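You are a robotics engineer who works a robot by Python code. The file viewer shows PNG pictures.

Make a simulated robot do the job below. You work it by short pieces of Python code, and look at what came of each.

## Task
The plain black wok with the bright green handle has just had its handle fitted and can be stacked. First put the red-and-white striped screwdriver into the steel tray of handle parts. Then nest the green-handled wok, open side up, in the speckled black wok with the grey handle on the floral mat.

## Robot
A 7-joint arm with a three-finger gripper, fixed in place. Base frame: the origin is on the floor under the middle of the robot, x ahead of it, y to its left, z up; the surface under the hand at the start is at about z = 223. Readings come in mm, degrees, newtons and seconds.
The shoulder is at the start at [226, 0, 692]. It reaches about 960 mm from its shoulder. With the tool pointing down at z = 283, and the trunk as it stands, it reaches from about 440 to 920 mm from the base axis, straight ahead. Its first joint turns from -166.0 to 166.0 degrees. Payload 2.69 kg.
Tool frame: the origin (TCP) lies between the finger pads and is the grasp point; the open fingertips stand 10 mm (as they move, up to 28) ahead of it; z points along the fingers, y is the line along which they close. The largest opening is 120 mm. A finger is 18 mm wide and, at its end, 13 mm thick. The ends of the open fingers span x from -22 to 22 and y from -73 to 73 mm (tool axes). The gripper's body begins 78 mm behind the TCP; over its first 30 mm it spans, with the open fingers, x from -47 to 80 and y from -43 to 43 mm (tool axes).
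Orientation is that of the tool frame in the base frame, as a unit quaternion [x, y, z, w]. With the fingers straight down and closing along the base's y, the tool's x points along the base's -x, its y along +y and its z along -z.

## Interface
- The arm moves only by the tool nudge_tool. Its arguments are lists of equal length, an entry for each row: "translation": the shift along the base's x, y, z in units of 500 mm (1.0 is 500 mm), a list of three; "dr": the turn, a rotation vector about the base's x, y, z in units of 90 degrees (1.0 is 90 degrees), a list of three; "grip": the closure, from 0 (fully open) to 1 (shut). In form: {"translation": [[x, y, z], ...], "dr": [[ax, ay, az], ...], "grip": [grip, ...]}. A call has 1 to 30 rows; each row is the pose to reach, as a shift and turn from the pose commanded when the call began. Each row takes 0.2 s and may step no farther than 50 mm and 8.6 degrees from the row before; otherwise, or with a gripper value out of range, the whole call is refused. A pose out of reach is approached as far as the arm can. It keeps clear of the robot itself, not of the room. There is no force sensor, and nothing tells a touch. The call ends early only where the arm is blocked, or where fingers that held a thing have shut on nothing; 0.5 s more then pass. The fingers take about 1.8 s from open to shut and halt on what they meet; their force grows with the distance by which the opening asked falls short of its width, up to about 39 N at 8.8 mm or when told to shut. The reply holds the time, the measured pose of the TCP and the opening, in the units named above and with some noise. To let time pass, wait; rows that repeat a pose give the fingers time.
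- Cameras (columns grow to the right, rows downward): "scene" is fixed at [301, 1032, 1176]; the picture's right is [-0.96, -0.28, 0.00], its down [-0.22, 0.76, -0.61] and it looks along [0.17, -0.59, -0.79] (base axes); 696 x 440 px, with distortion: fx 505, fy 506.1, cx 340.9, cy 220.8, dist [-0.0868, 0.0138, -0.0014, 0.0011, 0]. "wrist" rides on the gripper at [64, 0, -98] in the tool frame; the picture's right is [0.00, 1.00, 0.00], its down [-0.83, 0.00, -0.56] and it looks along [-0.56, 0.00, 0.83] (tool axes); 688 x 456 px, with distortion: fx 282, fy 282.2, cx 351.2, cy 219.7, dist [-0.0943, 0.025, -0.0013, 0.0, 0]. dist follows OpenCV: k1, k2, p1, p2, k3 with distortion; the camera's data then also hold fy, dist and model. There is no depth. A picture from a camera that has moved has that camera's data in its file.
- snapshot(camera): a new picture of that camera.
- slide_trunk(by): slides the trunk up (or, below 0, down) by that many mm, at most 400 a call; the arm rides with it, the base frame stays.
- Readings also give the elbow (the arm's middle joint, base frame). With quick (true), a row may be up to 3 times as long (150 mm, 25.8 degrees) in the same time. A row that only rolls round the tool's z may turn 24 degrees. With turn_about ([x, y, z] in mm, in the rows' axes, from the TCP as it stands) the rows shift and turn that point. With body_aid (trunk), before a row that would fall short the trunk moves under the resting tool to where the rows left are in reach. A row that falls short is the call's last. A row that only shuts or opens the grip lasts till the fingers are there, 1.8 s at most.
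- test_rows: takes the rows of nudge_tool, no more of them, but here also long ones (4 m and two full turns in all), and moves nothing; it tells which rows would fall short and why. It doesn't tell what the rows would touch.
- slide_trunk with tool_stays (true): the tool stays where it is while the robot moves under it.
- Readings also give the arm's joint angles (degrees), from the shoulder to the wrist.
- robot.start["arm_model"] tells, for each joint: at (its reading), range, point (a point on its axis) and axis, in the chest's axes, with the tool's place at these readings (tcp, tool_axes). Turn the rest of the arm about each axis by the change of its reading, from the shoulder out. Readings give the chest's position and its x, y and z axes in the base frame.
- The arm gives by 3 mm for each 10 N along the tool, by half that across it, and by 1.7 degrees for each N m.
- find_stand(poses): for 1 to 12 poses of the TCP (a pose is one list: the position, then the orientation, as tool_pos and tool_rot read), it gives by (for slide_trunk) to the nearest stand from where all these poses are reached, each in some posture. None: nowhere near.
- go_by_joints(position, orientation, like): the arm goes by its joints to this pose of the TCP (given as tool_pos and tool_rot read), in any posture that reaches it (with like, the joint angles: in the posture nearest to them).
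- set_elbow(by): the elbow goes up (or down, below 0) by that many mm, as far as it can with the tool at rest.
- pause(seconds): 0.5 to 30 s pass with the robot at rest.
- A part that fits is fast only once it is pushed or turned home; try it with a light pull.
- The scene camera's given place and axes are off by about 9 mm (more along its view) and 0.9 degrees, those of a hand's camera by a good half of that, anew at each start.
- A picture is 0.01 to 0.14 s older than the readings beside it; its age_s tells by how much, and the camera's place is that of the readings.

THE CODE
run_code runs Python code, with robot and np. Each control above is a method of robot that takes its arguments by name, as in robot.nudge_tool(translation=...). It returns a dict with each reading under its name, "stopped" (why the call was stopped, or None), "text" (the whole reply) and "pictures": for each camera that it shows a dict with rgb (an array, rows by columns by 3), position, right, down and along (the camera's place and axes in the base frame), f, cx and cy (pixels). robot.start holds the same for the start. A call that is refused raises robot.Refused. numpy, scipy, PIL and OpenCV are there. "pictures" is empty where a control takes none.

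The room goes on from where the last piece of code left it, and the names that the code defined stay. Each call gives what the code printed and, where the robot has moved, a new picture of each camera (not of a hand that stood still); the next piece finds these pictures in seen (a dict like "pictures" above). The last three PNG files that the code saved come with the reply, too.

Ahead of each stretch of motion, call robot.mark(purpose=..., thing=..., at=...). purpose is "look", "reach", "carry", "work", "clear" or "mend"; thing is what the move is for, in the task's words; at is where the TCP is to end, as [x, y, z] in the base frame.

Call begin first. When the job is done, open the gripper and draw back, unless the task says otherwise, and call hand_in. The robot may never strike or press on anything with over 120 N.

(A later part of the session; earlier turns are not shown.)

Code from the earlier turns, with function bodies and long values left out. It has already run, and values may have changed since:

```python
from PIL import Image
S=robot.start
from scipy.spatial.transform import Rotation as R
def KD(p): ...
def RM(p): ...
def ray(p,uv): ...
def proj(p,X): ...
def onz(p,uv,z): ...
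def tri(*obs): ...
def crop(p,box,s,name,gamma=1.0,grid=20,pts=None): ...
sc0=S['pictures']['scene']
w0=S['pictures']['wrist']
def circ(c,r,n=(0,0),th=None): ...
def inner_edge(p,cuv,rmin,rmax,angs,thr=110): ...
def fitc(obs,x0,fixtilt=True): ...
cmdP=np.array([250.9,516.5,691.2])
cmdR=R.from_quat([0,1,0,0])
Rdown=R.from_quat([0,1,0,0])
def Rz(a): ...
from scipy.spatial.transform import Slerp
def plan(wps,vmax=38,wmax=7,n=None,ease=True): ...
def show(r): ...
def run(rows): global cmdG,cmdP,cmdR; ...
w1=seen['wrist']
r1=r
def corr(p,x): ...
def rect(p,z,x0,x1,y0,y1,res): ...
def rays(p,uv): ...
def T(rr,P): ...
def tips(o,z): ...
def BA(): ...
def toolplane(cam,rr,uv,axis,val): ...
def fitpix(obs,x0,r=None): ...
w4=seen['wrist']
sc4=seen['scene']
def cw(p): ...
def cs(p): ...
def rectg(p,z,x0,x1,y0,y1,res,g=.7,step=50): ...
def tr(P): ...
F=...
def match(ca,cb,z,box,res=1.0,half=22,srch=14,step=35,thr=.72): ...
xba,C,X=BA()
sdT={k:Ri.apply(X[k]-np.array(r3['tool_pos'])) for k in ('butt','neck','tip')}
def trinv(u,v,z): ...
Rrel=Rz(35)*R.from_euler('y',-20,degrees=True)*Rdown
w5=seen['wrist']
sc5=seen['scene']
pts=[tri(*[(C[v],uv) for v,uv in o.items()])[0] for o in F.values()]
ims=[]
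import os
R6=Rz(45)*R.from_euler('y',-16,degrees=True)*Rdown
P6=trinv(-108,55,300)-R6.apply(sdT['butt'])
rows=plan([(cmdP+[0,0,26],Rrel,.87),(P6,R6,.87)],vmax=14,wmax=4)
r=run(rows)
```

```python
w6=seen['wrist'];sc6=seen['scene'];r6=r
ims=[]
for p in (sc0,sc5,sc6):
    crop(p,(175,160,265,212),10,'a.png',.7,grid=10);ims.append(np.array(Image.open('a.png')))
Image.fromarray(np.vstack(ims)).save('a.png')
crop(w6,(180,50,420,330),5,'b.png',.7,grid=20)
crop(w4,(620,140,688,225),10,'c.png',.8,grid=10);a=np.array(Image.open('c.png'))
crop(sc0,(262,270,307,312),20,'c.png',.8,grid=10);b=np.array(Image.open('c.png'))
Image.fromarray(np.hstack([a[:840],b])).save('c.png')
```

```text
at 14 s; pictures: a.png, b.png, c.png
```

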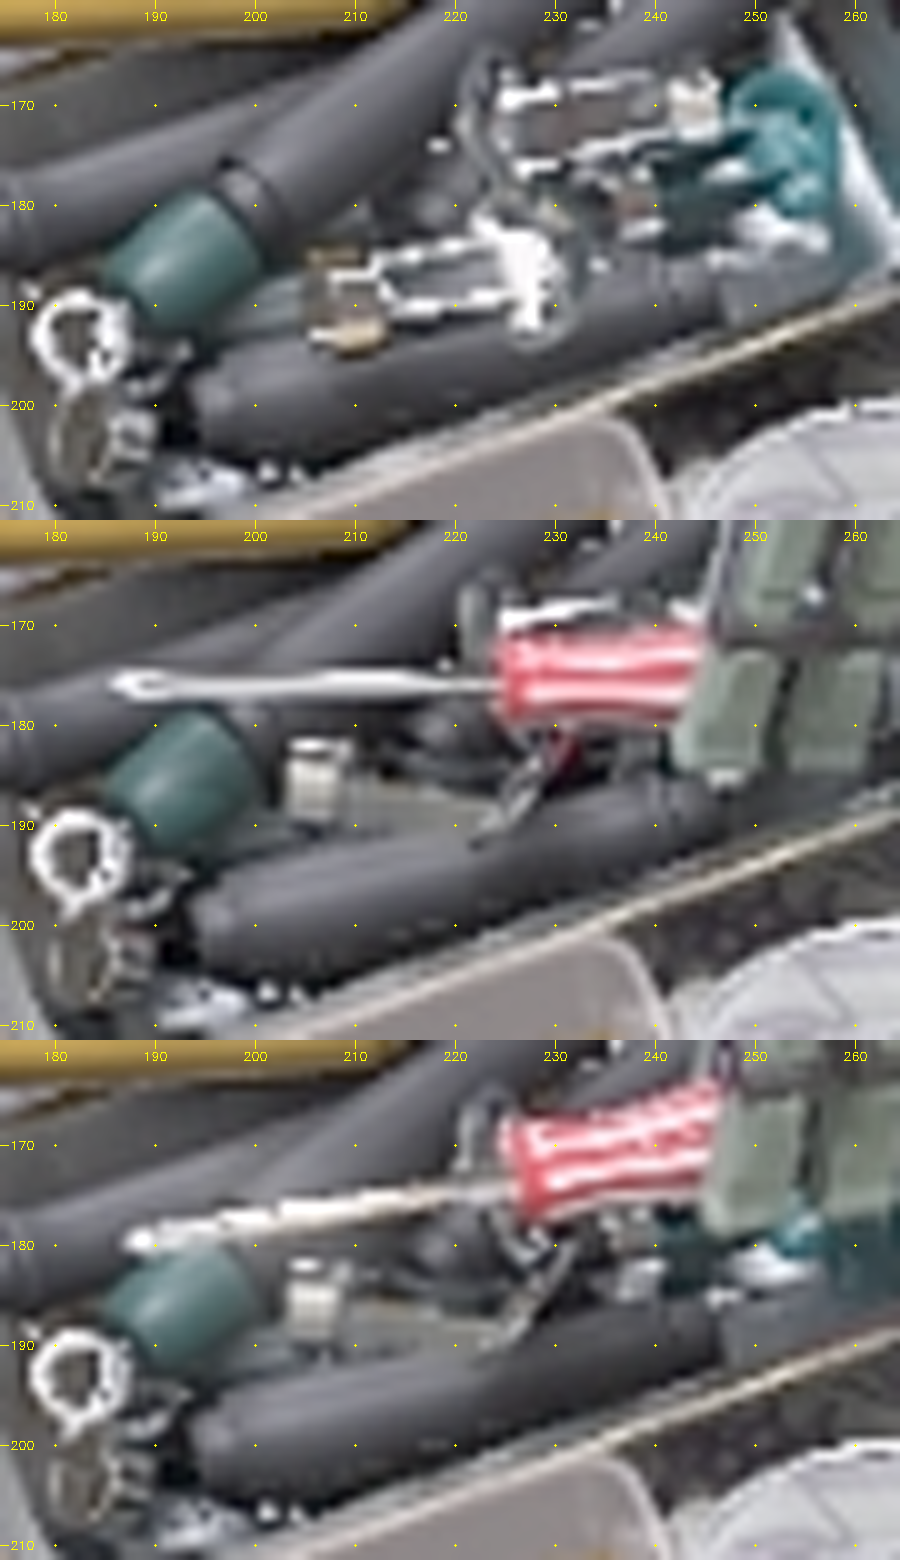

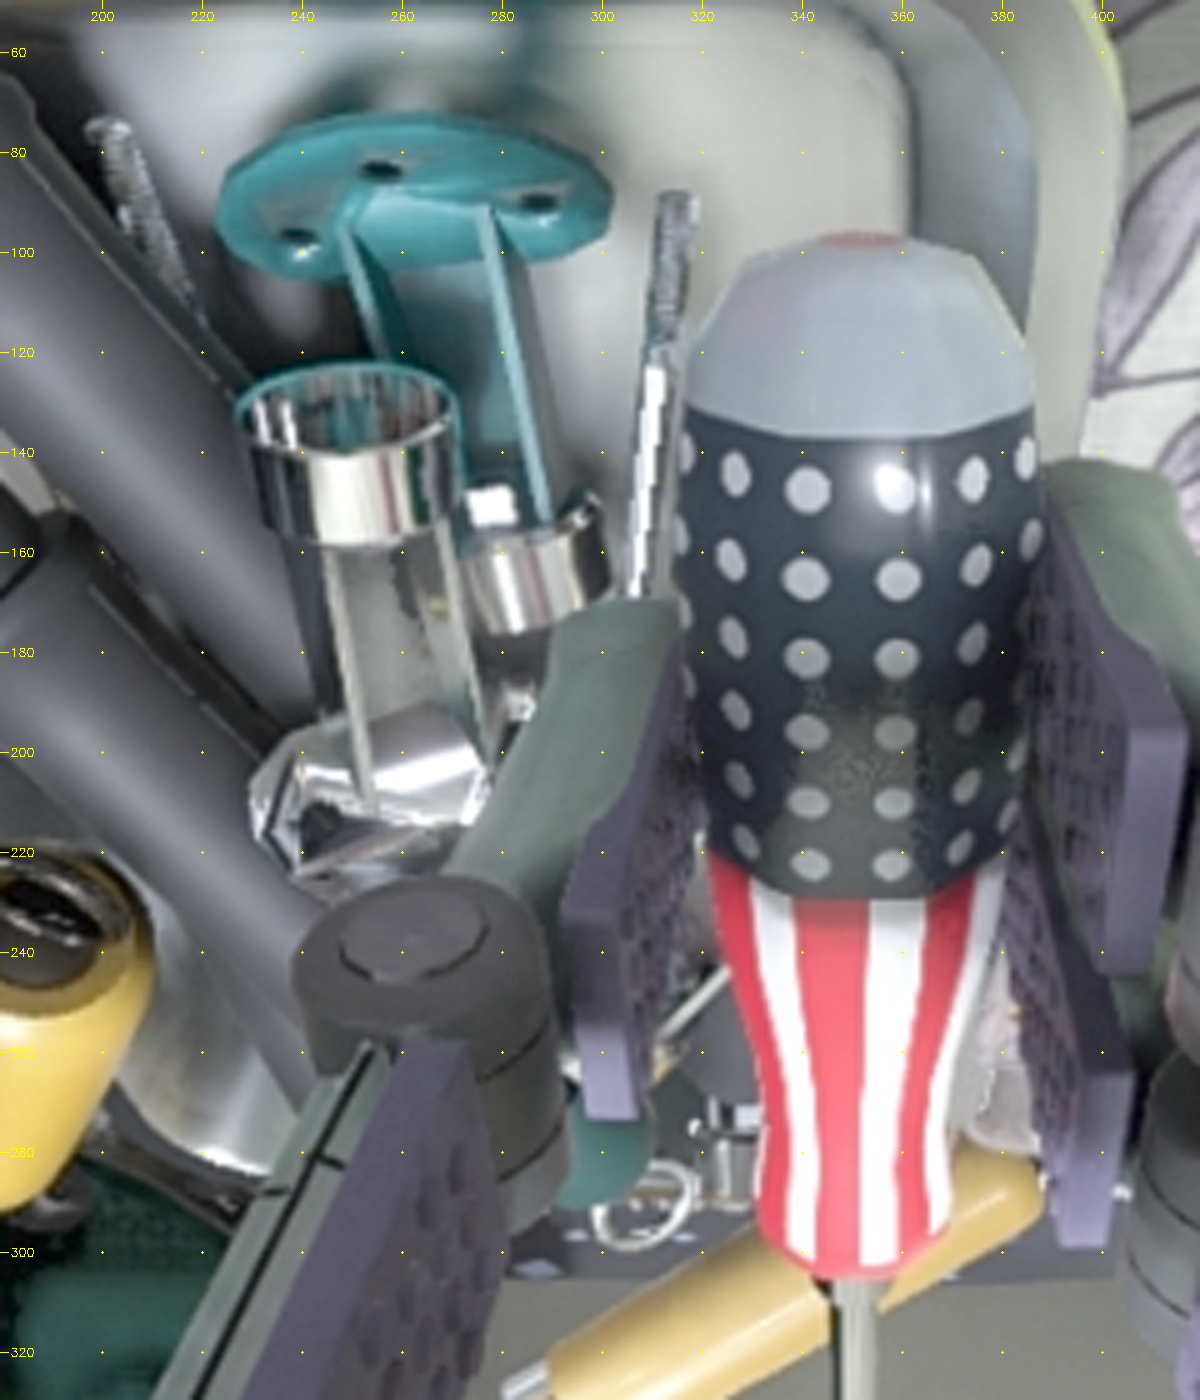

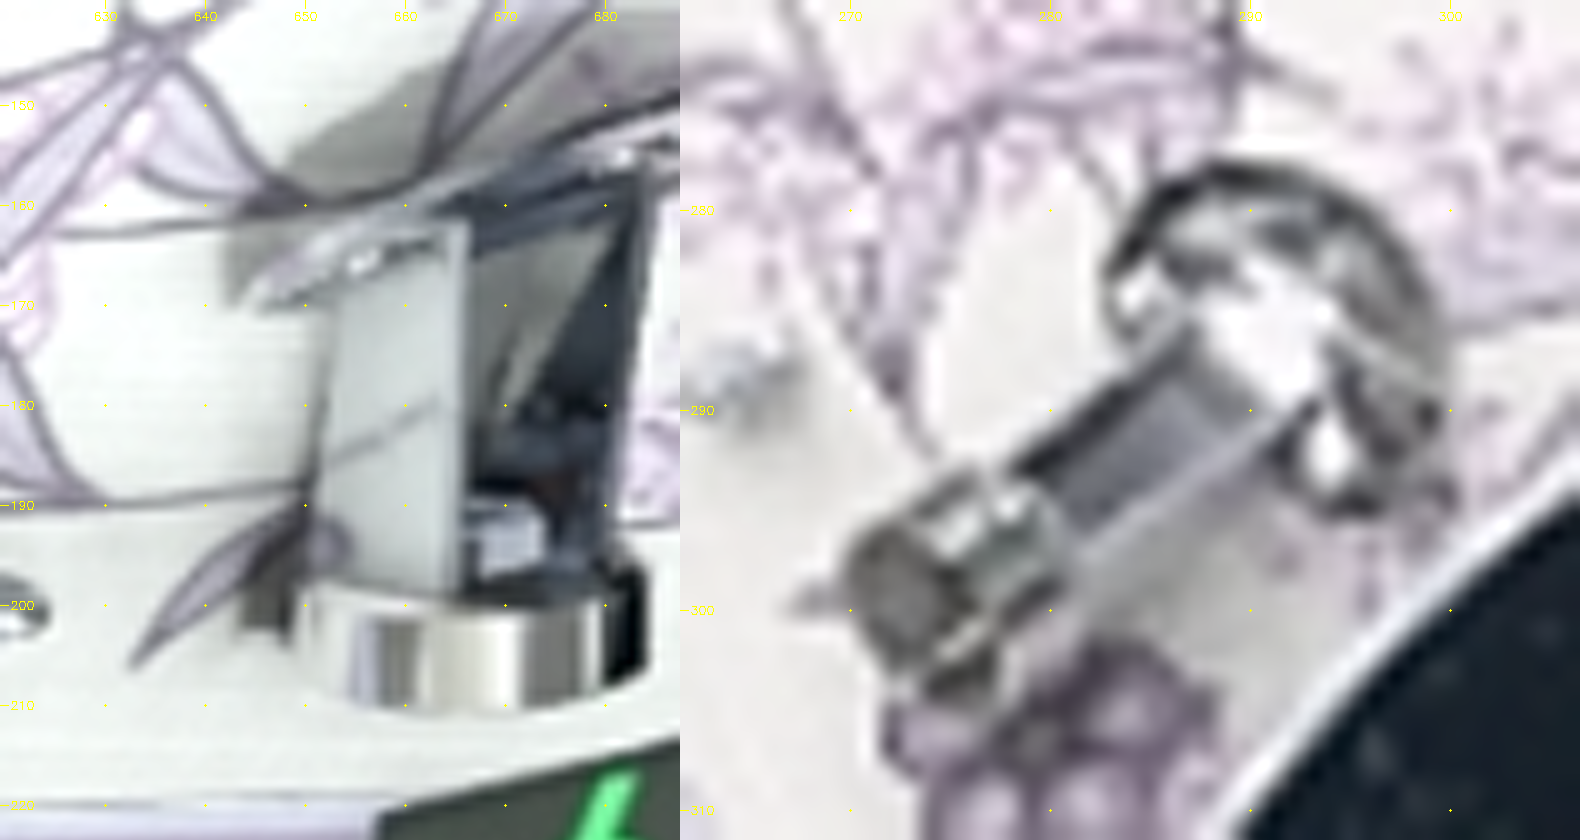

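```python
C['w5']=cw(w5);C['w6']=cw(w6);C['s6']=cs(sc6)
def tt(**o):
    P,e=tri(*[(C[v],uv) for v,uv in o.items()]);return tr(P),e
print('bolt end',tt(w4=(358,92),w6=(315,88),w0=(264,278),s=(256.5,183.5)))
print('h4 far',tt(s=(194.5,200.5),w5=(380,294),w6=(323,261),w0=(306,313)))
print('ring5',tt(s=(183,203),w0=(311,316),w1=(137,364),w5=(384,310)))
print('hook',tt(s=(182.5,193),w0=(305.5,321.8),w1=(118.3,368),w6=(308,291)))
print('teal hole top',tt(w4=(318.5,81.5),w6=(255.5,83.5),s=(254,172)))
print('teal hole R',tt(w4=(302,94),w6=(238.5,97),w5=(258,147)))
print('teal hole L',tt(w4=(339,89.5),w6=(287,90)))
print('teal R end',tt(w4=(292,93),w6=(222.5,93),w5=(238.5,142)))
print('teal L end',tt(w4=(350,90),w6=(302,90)))
for z in (250,253,256):
  print(z,[tr(onz(C[v],uv,z)) for v,uv in (('w6',(386,100)),('w6',(404,100)),('w5',(446,140)),('w5',(466,140)),('w4',(412,110)),('w4',(423,110)),('s',(245,194.7)),('s',(245,196.7)))])
  print('  near',[tr(onz(C[v],uv,z)) for v,uv in (('w6',(250,40)),('w5',(320,83)),('w4',(300,41)),('w1',(60,261)))])
for z in (220,223): print('floor',[tr(onz(C[v],uv,z)) for v,uv in (('w6',(361,90)),('w4',(393,90)),('w5',(406,120)))])
for z in (234,238,242):
  print('h4 near',[tr(onz(C[v],uv,z)) for v,uv in (('s',(246.5,187.5)),('w1',(120,294.5)),('w0',(273.5,286)))],'far',[tr(onz(C[v],uv,z)) for v,uv in (('s',(194.5,200.5)),('w0',(306,312)))])
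for z in (234,240,246):
  print('h4 upper silhouette',[tr(onz(C['s'],uv,z)) for uv in ((241,184),(215,191),(198,194.5))])
```

```text
bolt end (array([-78.4,  32.6, 224.9]), [1.5, 0.5, 1.7, 0.6])
h4 far (array([ 79.8,  31.5, 250. ]), [2.0, 2.2, 3.5, 3.4])
ring5 (array([103. ,  34.3, 256.1]), [2.7, 3.8, 0.8, 1.3])
hook (array([ 97.2,  14.6, 269.1]), [0.5, 2.0, 0.2, 1.8])
teal hole top (array([-86.8,   0.6, 234. ]), [1.6, 1.3, 0.6])
teal hole R (array([-78.5, -12.2, 234.6]), [1.0, 0.8, 0.3])
teal hole L (array([-82.3,  17.3, 235.1]), [0.9, 0.9])
teal R end (array([-79.4, -22.1, 230.5]), [0.6, 0.7, 0.8])
teal L end (array([-82. ,  25.9, 234.8]), [0.9, 0.9])
250 [array([-83. ,  73.7, 250. ]), array([-83.1,  83.4, 250. ]), array([-80.3,  74. , 250. ]), array([-79.1,  82.3, 250. ]), array([-71.3,  72.5, 250. ]), array([-71.6,  80.9, 250. ]), array([-35.2,  74.9, 250. ]), array([-32.9,  80.8, 250. ])]
  near [array([-112.8,    7.7,  250. ]), array([-112.,   29.,  250.]), array([-116.3,   -9.4,  250. ]), array([-113.5,   -1.8,  250. ])]
253 [array([-84.4,  73.3, 253. ]), array([-84.6,  82.8, 253. ]), array([-82.8,  73.2, 253. ]), array([-81.7,  81.2, 253. ]), array([-71.9,  71.8, 253. ]), array([-72.2,  80.2, 253. ]), array([-34.7,  77.5, 253. ]), array([-32.3,  83.4, 253. ])]
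  near [array([-113.6,    8.7,  253. ]), array([-113.4,   29.6,  253. ]), array([-116.3,   -9. ,  253. ]), array([-116.9,    2.2,  253. ])]
256 [array([-85.9,  72.9, 256. ]), array([-86.1,  82.2, 256. ]), array([-85.3,  72.3, 256. ]), array([-84.2,  80.1, 256. ]), array([-72.6,  71.2, 256. ]), array([-72.8,  79.4, 256. ]), array([-34.1,  80.2, 256. ]), array([-31.8,  86. , 256. ])]
  near [array([-114.5,    9.6,  256. ]), array([-114.9,   30.2,  256. ]), array([-116.4,   -8.5,  256. ]), array([-120.3,    6.2,  256. ])]
floor [array([-74.8,  61.3, 220. ]), array([-81. ,  60.9, 220. ]), array([-71.4,  61.2, 220. ])]
floor [array([-76.2,  61.2, 223. ]), array([-81.4,  60.5, 223. ]), array([-73.5,  60.9, 223. ])]
h4 near [array([-50. ,  40.8, 234. ]), array([-43.1,  39.9, 234. ]), array([-43.7,  36. , 234. ])] far [array([ 77.5,  18.7, 234. ]), array([ 92.6,  15. , 234. ])]
h4 near [array([-49.3,  44.4, 238. ]), array([-48.5,  44.2, 238. ]), array([-45.6,  40.2, 238. ])] far [array([ 77.7,  22.4, 238. ]), array([ 89.7,  19.3, 238. ])]
h4 near [array([-48.5,  48. , 242. ]), array([-53.9,  48.5, 242. ]), array([-47.6,  44.3, 242. ])] far [array([ 78. ,  26.1, 242. ]), array([ 86.7,  23.6, 242. ])]
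h4 upper silhouette [array([-42.3,  23.3, 234. ]), array([ 22.8,  13.9, 234. ]), array([ 63.8,   4.4, 234. ])]
h4 upper silhouette [array([-41.1,  28.9, 240. ]), array([ 23.5,  19.5, 240. ]), array([ 64.2,  10. , 240. ])]
h4 upper silhouette [array([-40. ,  34.4, 246. ]), array([ 24.2,  25.1, 246. ]), array([ 64.6,  15.7, 246. ])]
at 14 s; pictures: none, as the robot has not moved
```

```python
Rrel=Rz(47.5)*R.from_euler('y',-6,degrees=True)*Rdown
Prel=trinv(-105,58,263)-Rrel.apply(sdT['butt'])
for k,v in sdT.items(): print(k,tr(Prel+Rrel.apply(v)))
for p in ([22,33,27],[-22,33,27],[9,-33,27],[-9,-33,27]): print(p,tr(Prel+Rrel.apply(p)))
rows=plan([(Prel+[0,0,18],Rz(47)*R.from_euler('y',-8,degrees=True)*Rdown,.87),(Prel,Rrel,.87)],vmax=12,wmax=4)
t=robot.test_rows(**rows)['text'];print(len(rows['grip']),t)
if t.startswith('every'):
    robot.mark(purpose='carry',thing='red-and-white striped screwdriver',at=Prel.round().tolist())
    r=run(rows)
```

```text
butt [-105.   58.  263.]
neck [  1.   62.9 268.8]
tip [ 90.4  66.9 273.8]
[22, 33, 27] [-84.3  92.6 254.2]
[-22, 33, 27] [-40.6  94.6 258.8]
[9, -33, 27] [-68.5  27.3 255.5]
[-9, -33, 27] [-50.6  28.1 257.4]
6 every row is in reach
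{'stopped': None, 'clock': 15.1, 'tool_pos': [745.7, 308.4, 286.3], 'tool_rot': [-0.402, 0.914, 0.021, 0.047], 'opening': 27.6, 'joint angles': [9.4, 79.8, -103.7, 77.5, -99.7, 69.1, -156.5], 'elbow': [579.0, -25.4, 620.1]}
cmd [745.1 308.6 283.3] err [ 0.6 -0.2  3. ] [-0.05  0.09 -0.02]
at 15 s; pictures: scene, wrist
```

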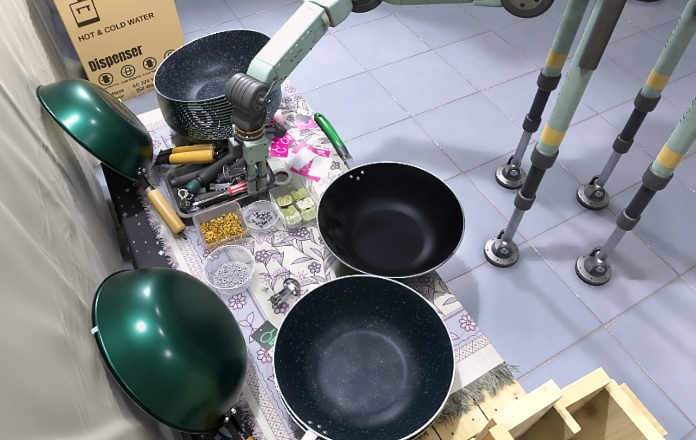

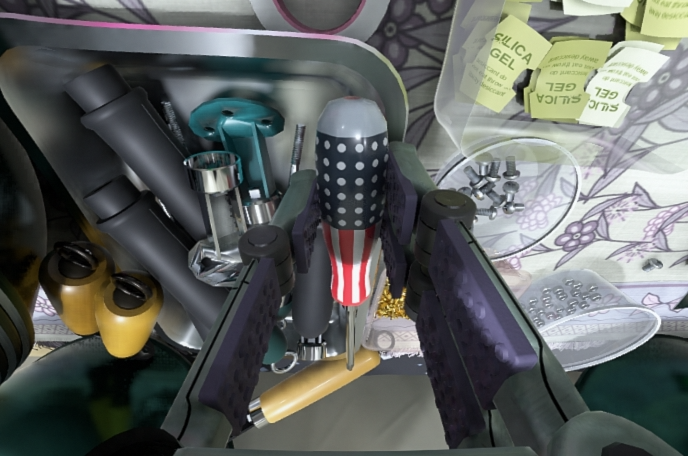

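```python
w7=seen['wrist'];sc7=seen['scene'];r7=r;C['w7']=cw(w7)
for k,v in sdT.items(): print(k,tr(T(r7,v)))
rim=[trinv(u,74.5,249) for u in range(-100,110,10)]+[trinv(u,83,249) for u in range(-100,110,10)]+[trinv(-78.4,32.6,224.9),trinv(-86.8,.6,234),trinv(-82.3,17.3,235.1),trinv(79,33,250)]
crop(w7,(200,60,440,390),4,'a.png',.7,pts=proj(C['w7'],rim))
ims=[]
for p in (sc6,sc7):
    crop(p,(165,150,290,220),9,'b.png',.7,grid=10);ims.append(np.array(Image.open('b.png')))
Image.fromarray(np.vstack(ims)).save('b.png')
print(r7['text'])
```

```text
butt [-104.8   57.4  266. ]
neck [  1.3  62.3 271.7]
tip [ 90.6  66.2 276.5]
clock: 15.1
tool_pos: [745.7, 308.4, 286.3]
tool_rot: [-0.402, 0.914, 0.021, 0.047]
opening: 27.6
joint angles: [9.4, 79.8, -103.7, 77.5, -99.7, 69.1, -156.5]
elbow: [579.0, -25.4, 620.1]
joints allow a turn about the tool's z of: [350.0, -10.0]
trunk travel left (down, up): [-269.0, 344.0]
chest position: [125.0, 1.3, 692.6]
chest axes: [[1.0, 0.0, 0.0004], [0.0, 1.0, 0.0001], [-0.0004, -0.0001, 1.0]]
at 15 s; pictures: a.png, b.png
```

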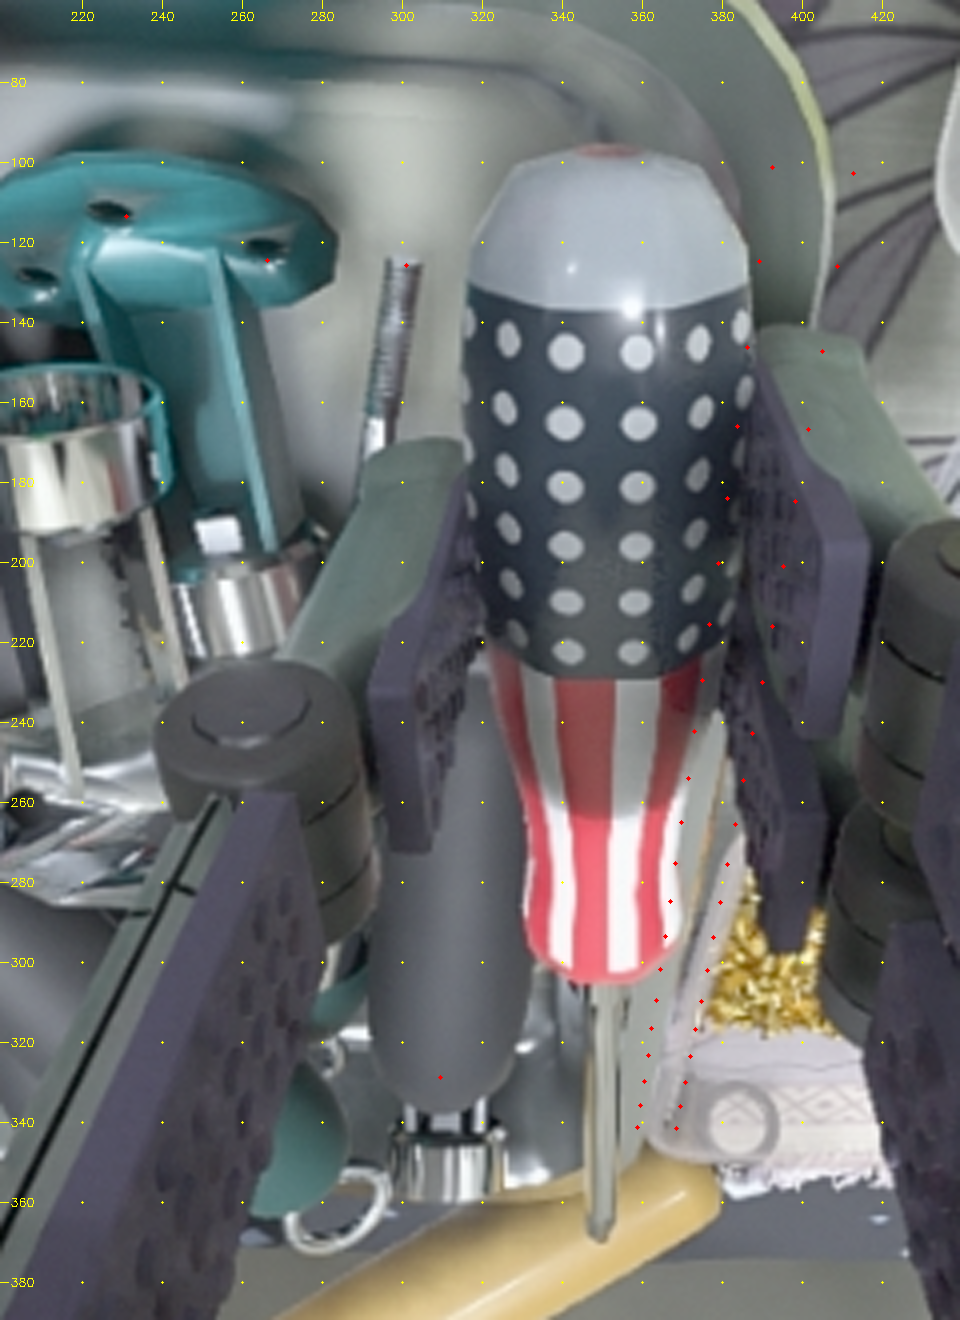

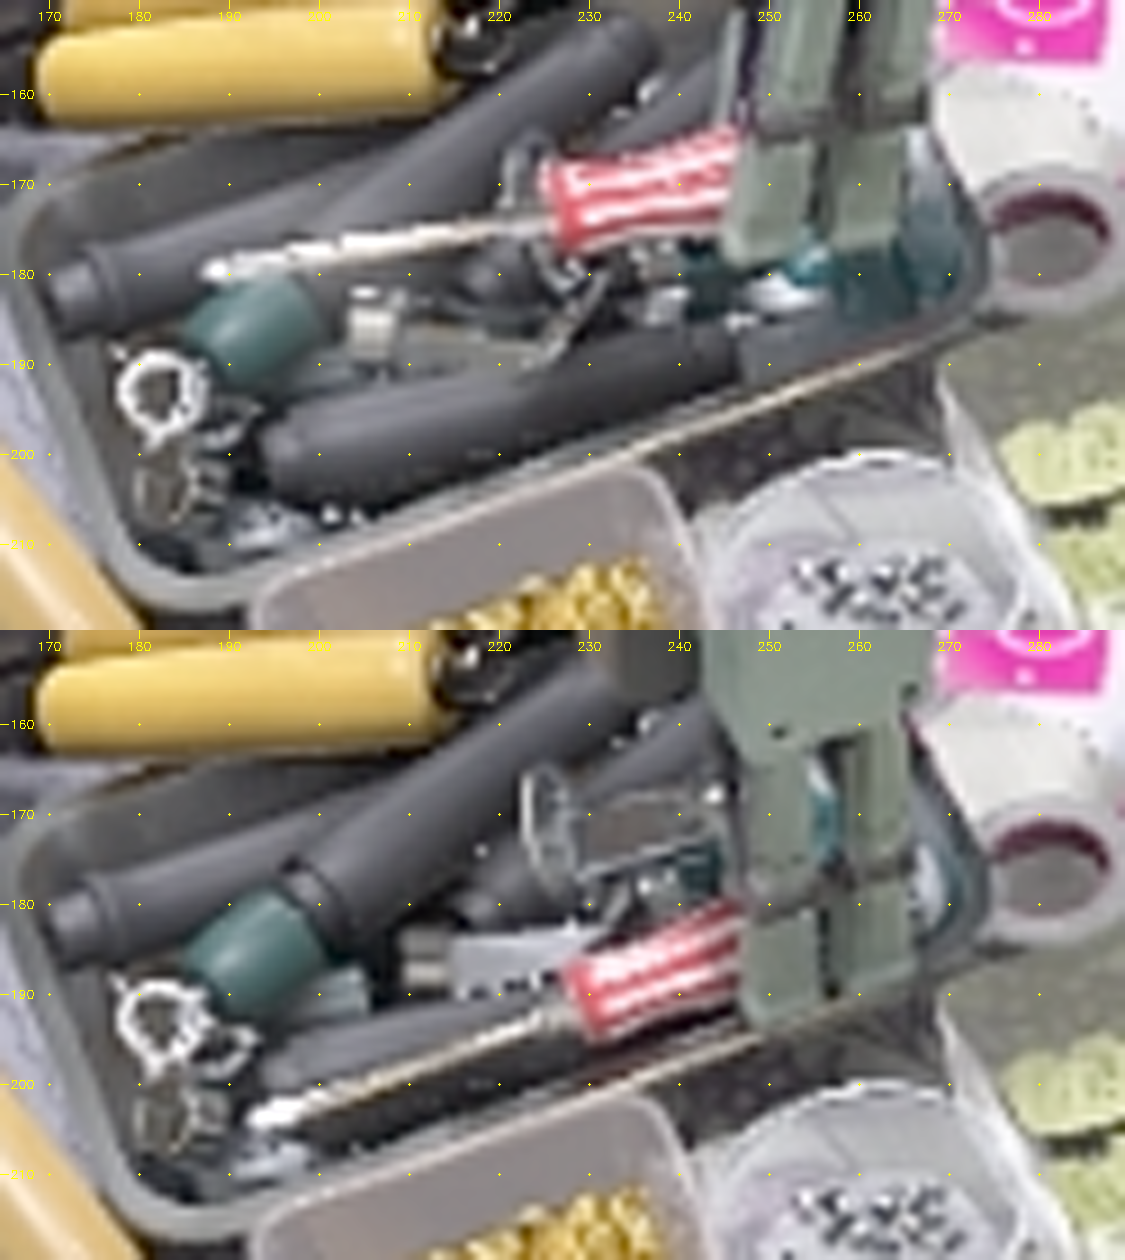

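```python
R8=Rz(40)*R.from_euler('y',-3,degrees=True)*Rdown
P8=trinv(-45,50,385)
robot.mark(purpose='clear',thing='red-and-white striped screwdriver',at=P8.round().tolist())
def rowsabs(lst):
    return dict(translation=[((np.array(p)-cmdP)/500).tolist() for p,q,g in lst],dr=[(np.degrees((q*cmdR.inv()).as_rotvec())/90).tolist() for p,q,g in lst],grip=[g for p,q,g in lst])
sl=Slerp([0,1],R.concatenate([cmdR,R8]));P0=cmdP.copy();Pm=P0+[0,0,32]
lst=[(P0+[0,0,3.5],cmdR,.78),(P0+[0,0,4],cmdR,.73),(P0+[0,0,4],cmdR,.67),(P0+[0,0,8],cmdR,.66),(P0+[0,0,18],cmdR,.66),(Pm,cmdR,.64)]
for f,g in ((.3,.56),(.62,.46),(.87,.37),(1,.3)): lst.append((Pm+(P8-Pm)*f,sl(f),g))
r=run(rowsabs(lst))
```

```text
{'stopped': None, 'clock': 18.1, 'tool_pos': [766.5, 314.8, 386.0], 'tool_rot': [-0.342, 0.939, 0.008, 0.023], 'opening': 84.2, 'joint angles': [6.8, 86.8, -96.9, 73.8, -92.6, 80.1, -152.4], 'elbow': [586.7, -6.7, 670.4]}
cmd [765.8 314.5 385. ] err [0.7 0.3 1. ] [-0.17  0.13  0.02]
at 18 s; pictures: scene, wrist
```

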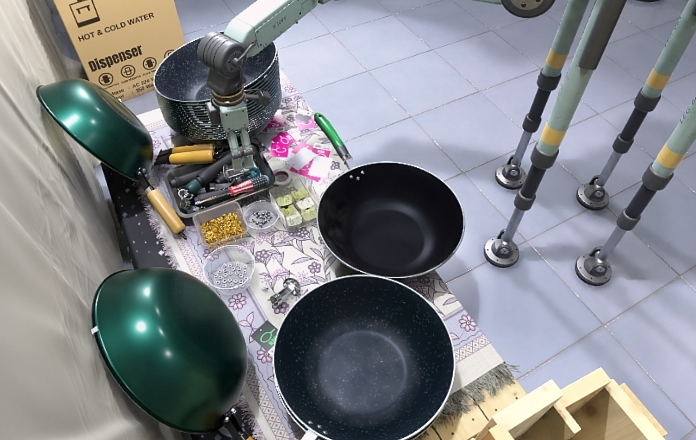

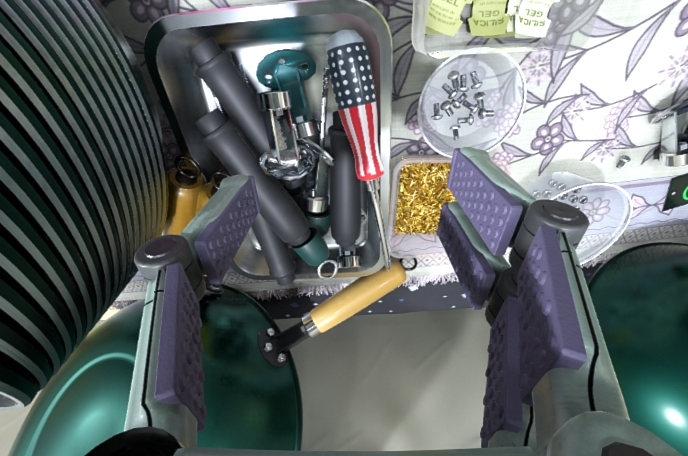

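```python
w8=seen['wrist'];sc8=seen['scene'];r8=r;C['w8']=cw(w8)
crop(w8,(230,10,420,300),5,'a.png',.7)
crop(sc8,(165,150,290,220),9,'b.png',.7,grid=10)
crop(w8,(265,110,375,240),10,'c.png',.65,grid=10)
```

```text
at 18 s; pictures: a.png, b.png, c.png
```

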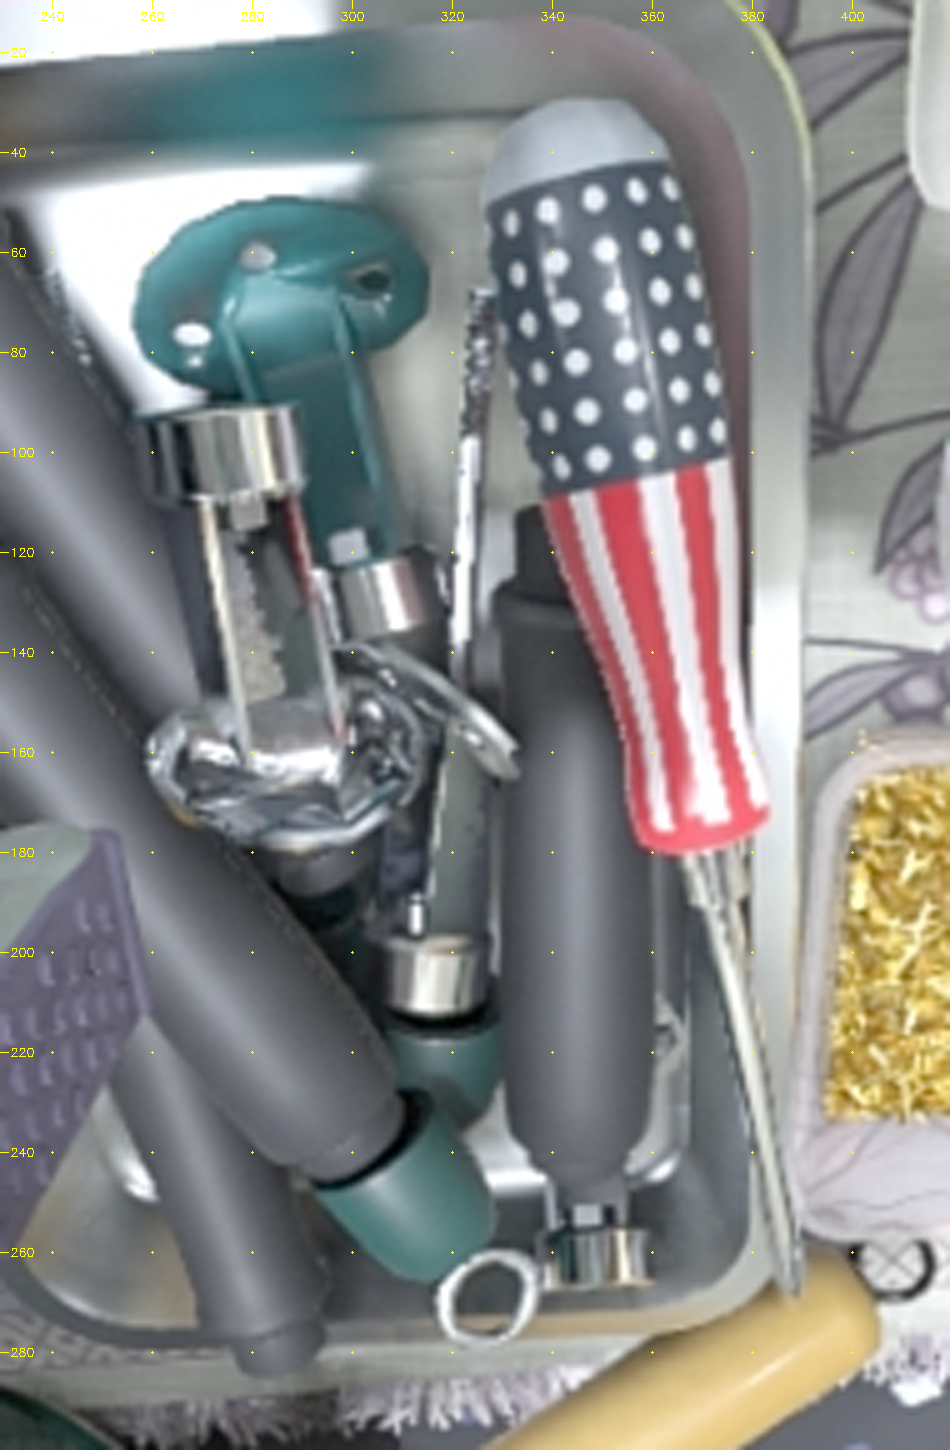

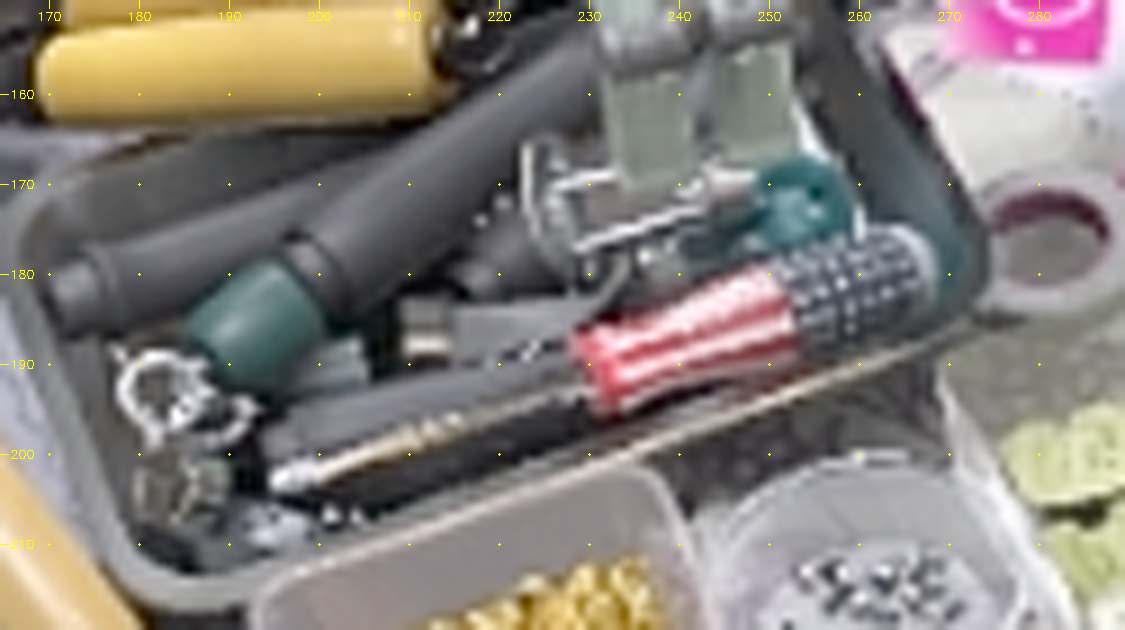

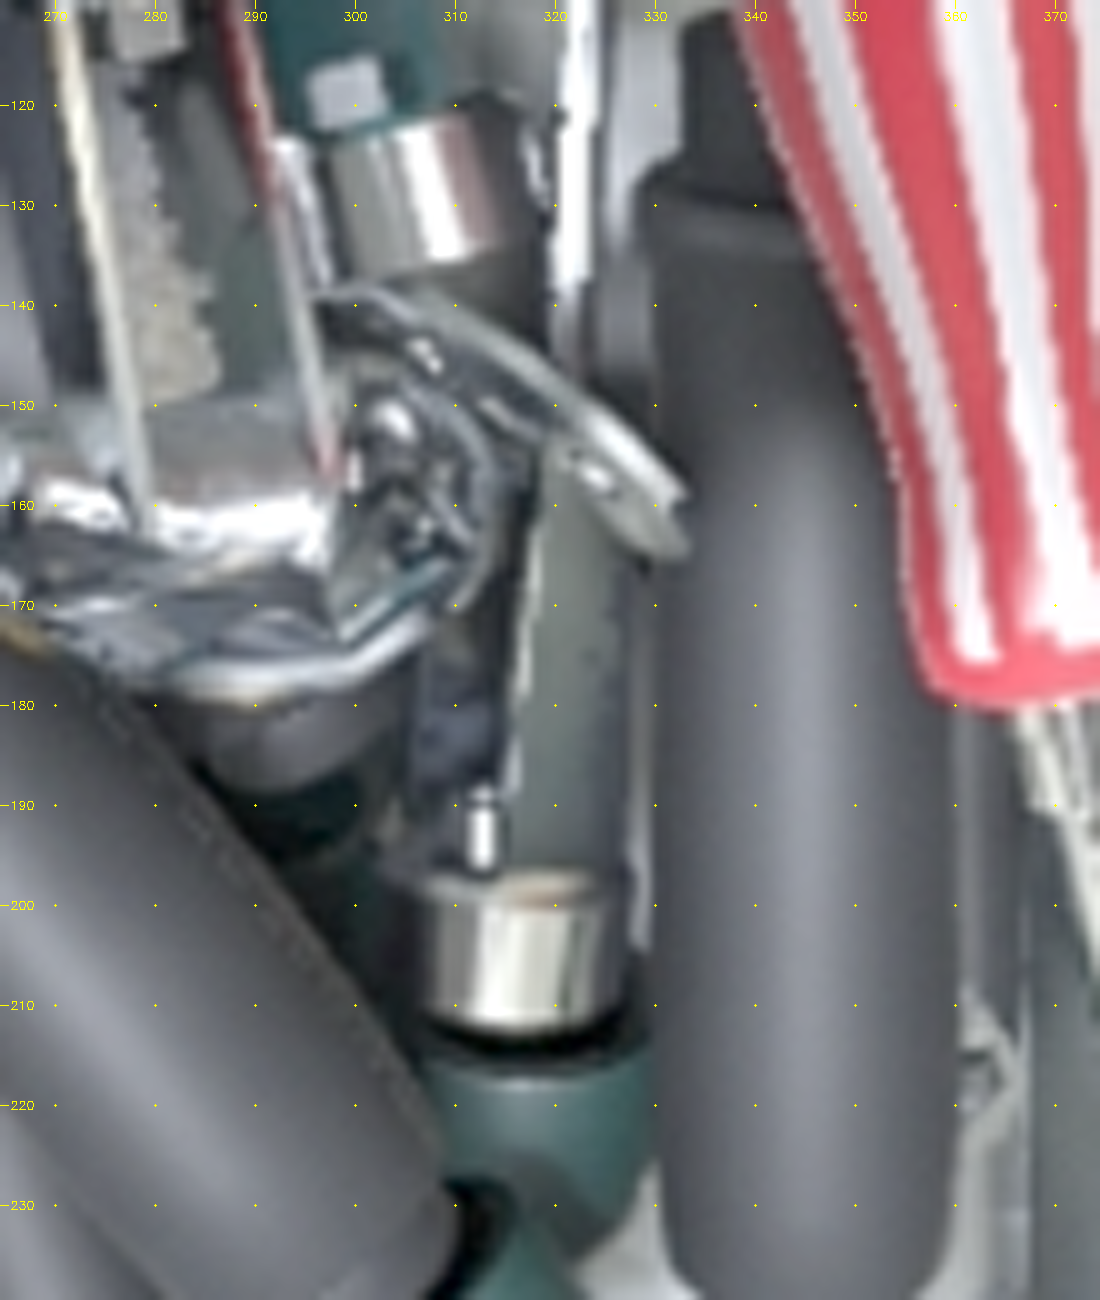

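```python
C['s8']=cs(sc8)
print('sd butt',tt(s8=(268,178),w8=(343.5,31)),'neck',tt(s8=(230,191.5),w8=(370,177)),'tip',tt(s8=(194,203.5),w8=(388.5,269)))
A=xba[12:15].copy();B=xba[18:21].copy()
H=np.array([np.cos(np.radians(-45.1)),np.sin(np.radians(-45.1)),0]);Hn=np.array([-H[1],H[0],0])
def hf(P): d=np.array(P)-A;return np.array([d@H,d@Hn,P[2]]).round(1)
def onH(c,uv,o_=0):
    o,d=ray(c,uv);return hf(o+d*((A+Hn*o_-o)@Hn)/(d@Hn))
for k,a,b in (('ferrule',(345.5,156.5),(75,165)),('green tip',(340.3,146.7),(24,173))):
    P,e=tri((C['s'],a),(C['w1'],b));print(k,hf(P),e)
for uv in ((316.5,112.5),(319.5,115),(323,123),(330,132),(336,142),(341,150),(345.5,156.5),(351,165)): print(uv,onH(C['s'],uv))
for uv in ((0,145),(0,181),(30,147),(30,182),(60,149),(60,181),(75,148),(75,181),(100,154),(120,154),(90,172),(128,172)): print('w1',uv,onH(C['w1'],uv))
crop(sc8,(295,100,385,190),11,'a.png',.8,grid=10)
crop(w1,(380,240,688,456),4,'b.png',.7)
crop(w0,(160,200,260,290),10,'c.png',.8,grid=10)
```

```text
sd butt (array([-104.6,   49.9,  248.5]), [1.1, 1.1]) neck (array([ -3.3,  62.2, 267.3]), [1.5, 1.5]) tip (array([ 84.6,  74.3, 286.2]), [0.6, 0.6])
ferrule [201.8  -0.1 306.1] [0.0, 0.0]
green tip [223.4   2.4 322. ] [0.6, 0.6]
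(316.5, 112.5) [354.9  -0.  327.4]
(319.5, 115) [337.6  -0.  332.2]
(323, 123) [319.1   0.  320.3]
(330, 132) [281.2   0.  320.6]
(336, 142) [249.9   0.  313.3]
(341, 150) [224.2  -0.  308.4]
(345.5, 156.5) [201.5   0.  306.4]
(351, 165) [174.3   0.  302.2]
w1 (0, 145) [269.4  -0.  291.3]
w1 (0, 181) [220.7   0.  338.9]
w1 (30, 147) [251.8  -0.  287.5]
w1 (30, 182) [206.3   0.  335.6]
w1 (60, 149) [232.1  -0.  283.7]
w1 (60, 181) [192.5   0.  329.7]
w1 (75, 148) [224.6  -0.  278.3]
w1 (75, 181) [184.5  -0.  327.2]
w1 (100, 154) [200.5  -0.  283. ]
w1 (120, 154) [187.4   0.  278.3]
w1 (90, 172) [185.3   0.  312.9]
w1 (128, 172) [162.5   0.  305.7]
at 18 s; pictures: a.png, b.png, c.png
```

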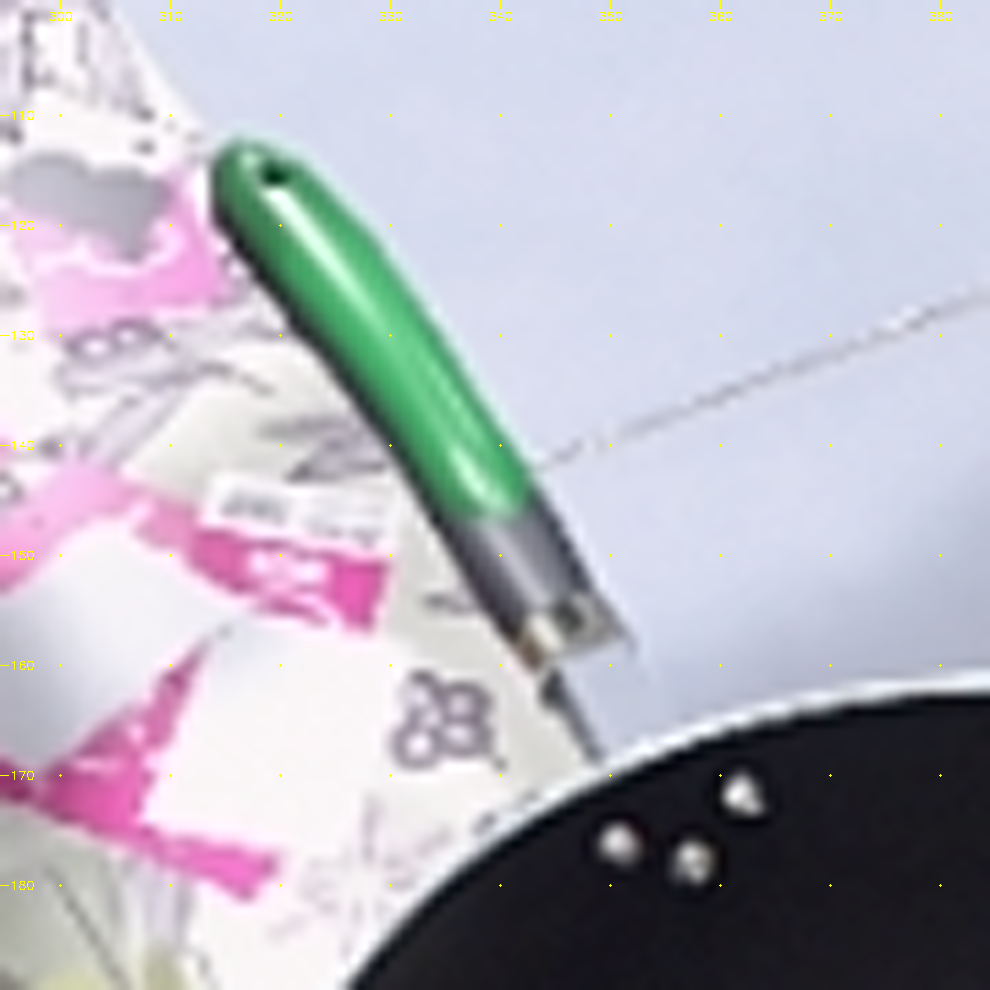

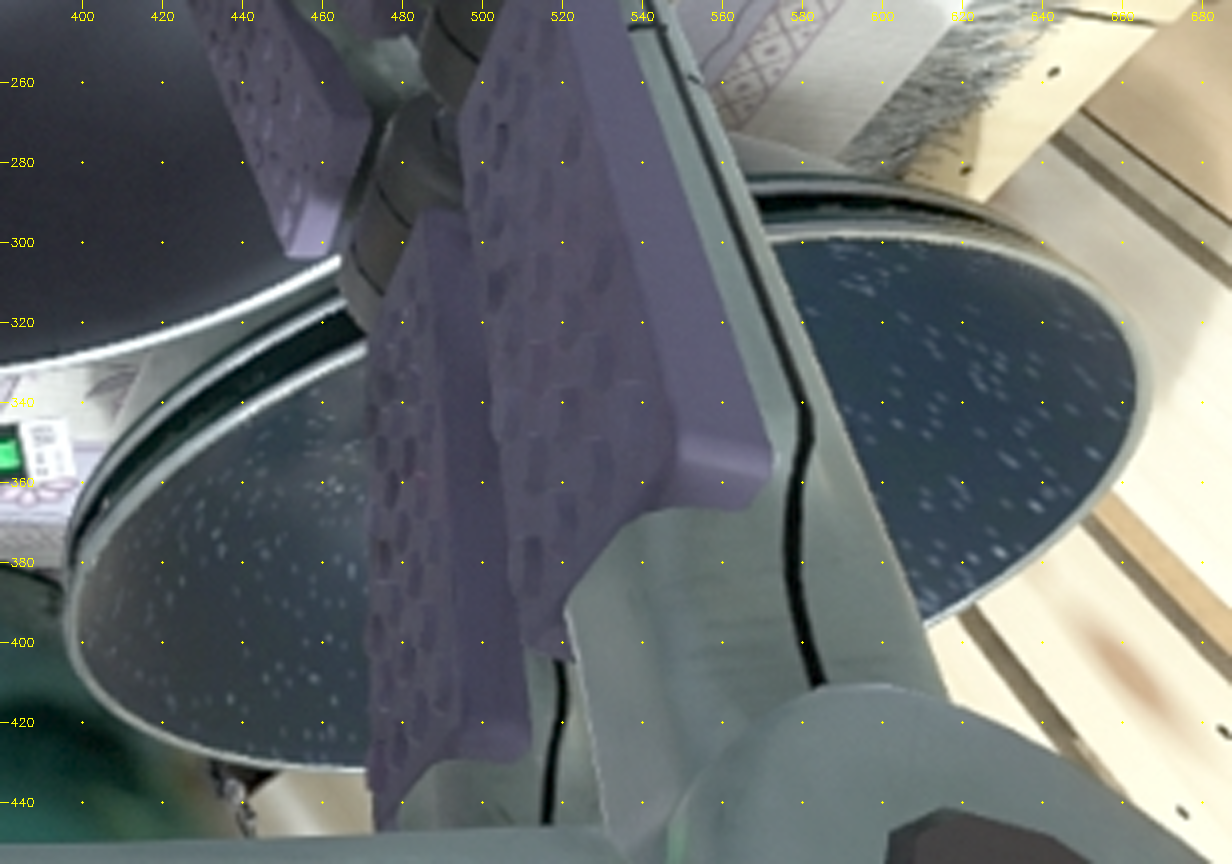

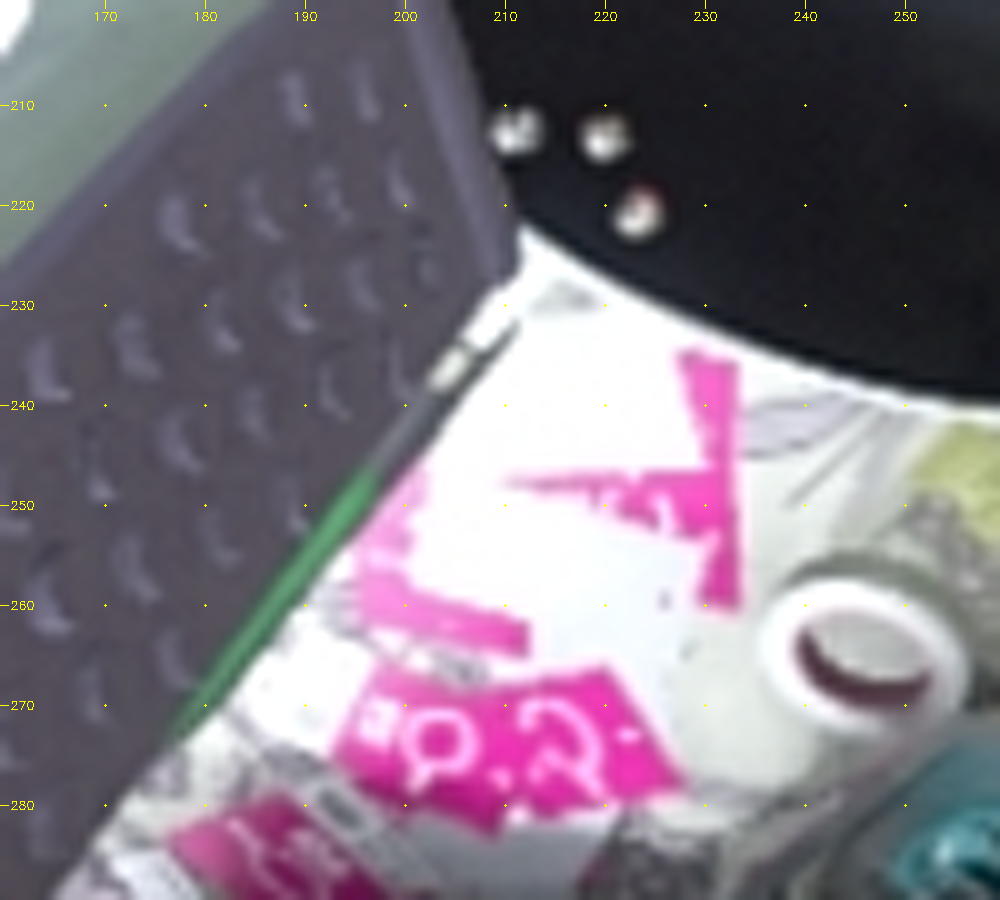

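```python
def hinv(r_,n,z,c=None):
    c=A if c is None else c
    P=c+H*r_+Hn*n;P=P.copy();P[2]=z;return P
def Rgrasp(el,az=-45.1):
    return Rz(az)*R.from_euler('y',90-el,degrees=True)*Rdown
Rg=Rgrasp(47)
print(Rg.as_matrix().T.round(2))
Ppre=hinv(262,0,398)
rows=plan([([705,265,405],Rgrasp(76,3),.35),([625,175,415],Rgrasp(53,-36),.4),(Ppre,Rg,.42)],vmax=36,wmax=7.2)
t=robot.test_rows(**rows);print(len(rows['grip']),t['text'])
stk=circ(np.array([916,91,425.6]),160,(0.004,.153))
for a,b in zip(rows['translation'],rows['dr']):
    P=cmdP+np.array(a)*500;Q=R.from_rotvec(np.radians(np.array(b)*90))*cmdR
    ax=P+Q.apply([[0,0,z] for z in (25,-40,-100,-160,-235)])
    print(P.round(),[int(np.linalg.norm(stk-p,axis=1).min()) for p in ax])
Pg=hinv(231,0,315);print([int(np.linalg.norm(stk-p,axis=1).min()) for p in Pg+Rg.apply([[0,0,z] for z in (25,-40,-100,-160,-235)])])
print(np.degrees(np.linalg.norm(np.diff(np.radians(np.array(rows['dr'])*90),axis=0),axis=1)).max())
# black box on the hand
for nm,a,b in (('box low +y corner',(468.5,103),(398,161)),):
    obs=[]
    for p,rr,uv in ((C['s'],S,a),(C['s'],r1,b)):
        q=dict(p);Q=R.from_quat(rr['tool_rot']).inv();q['position']=Q.apply(p['position']-np.array(rr['tool_pos']))
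        for k in ('right','down','along'): q[k]=Q.apply(p[k])
        obs.append((q,uv))
    print(nm,tri(*obs),toolplane(C['s'],S,a,0,-47),toolplane(C['s'],S,a,1,11))
```

```text
[[-0.52  0.52  0.68]
 [ 0.71  0.71  0.  ]
 [-0.48  0.48 -0.73]]
18 every row is in reach
[763. 313. 386.] [135, 110, 119, 152, 210]
[757. 309. 389.] [134, 110, 120, 154, 213]
[749. 302. 392.] [132, 110, 121, 156, 215]
[740. 295. 396.] [132, 110, 121, 156, 216]
[730. 288. 399.] [132, 109, 120, 155, 215]
[721. 279. 401.] [132, 108, 118, 152, 212]
[711. 271. 404.] [134, 107, 115, 148, 207]
[701. 261. 406.] [136, 107, 111, 143, 202]
[692. 250. 408.] [137, 105, 107, 137, 195]
[682. 238. 410.] [139, 103, 101, 130, 188]
[673. 224. 411.] [141, 102, 96, 123, 181]
[663. 211. 413.] [145, 103, 93, 117, 174]
[651. 197. 414.] [150, 106, 92, 112, 167]
[639. 185. 415.] [158, 112, 94, 109, 160]
[624. 174. 415.] [168, 122, 100, 108, 153]
[607. 167. 409.] [184, 137, 110, 109, 143]
[594. 162. 402.] [197, 150, 119, 111, 137]
[587. 160. 398.] [204, 157, 125, 114, 135]
[266, 209, 159, 117, 88]
6.290480145343179
box low +y corner (array([-46.6,  10.8, -86.2]), [0.9, 0.9]) [ -47.    59.6 -125.3] [-46.2  11.  -87.4]
at 18 s; pictures: scene, wrist
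```

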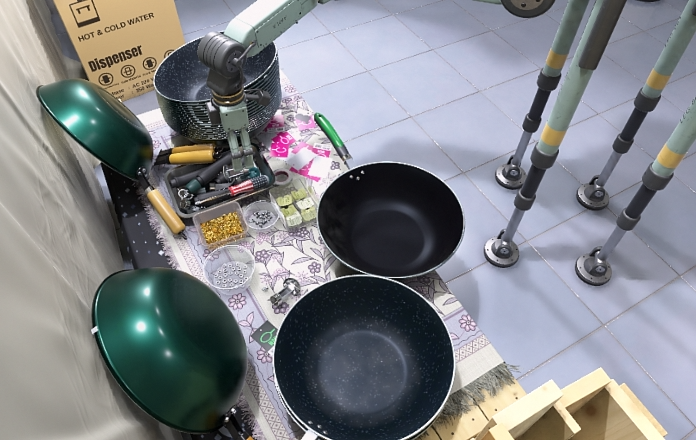

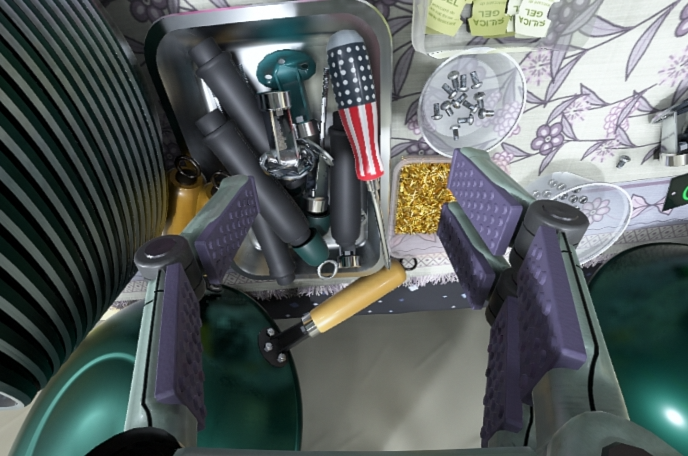

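```python
rows=plan([([690,262,408],Rgrasp(74,0),.36),([615,185,413],Rgrasp(53,-36),.41),(Ppre,Rg,.42)],vmax=36,wmax=8.2)
robot.mark(purpose='reach',thing='green-handled wok',at=Ppre.round().tolist())
r=run(rows)
```

```text
{'stopped': None, 'clock': 21.7, 'tool_pos': [586.6, 159.7, 398.4], 'tool_rot': [0.355, 0.86, 0.142, -0.338], 'opening': 70.3, 'joint angles': [49.3, 73.8, -96.0, 105.5, -64.7, 80.6, -82.2], 'elbow': [476.6, -241.5, 587.2]}
cmd [587.  159.8 398. ] err [-0.4 -0.1  0.4] [ 0.18 -0.16  0.14]
at 22 s; pictures: scene, wrist
```

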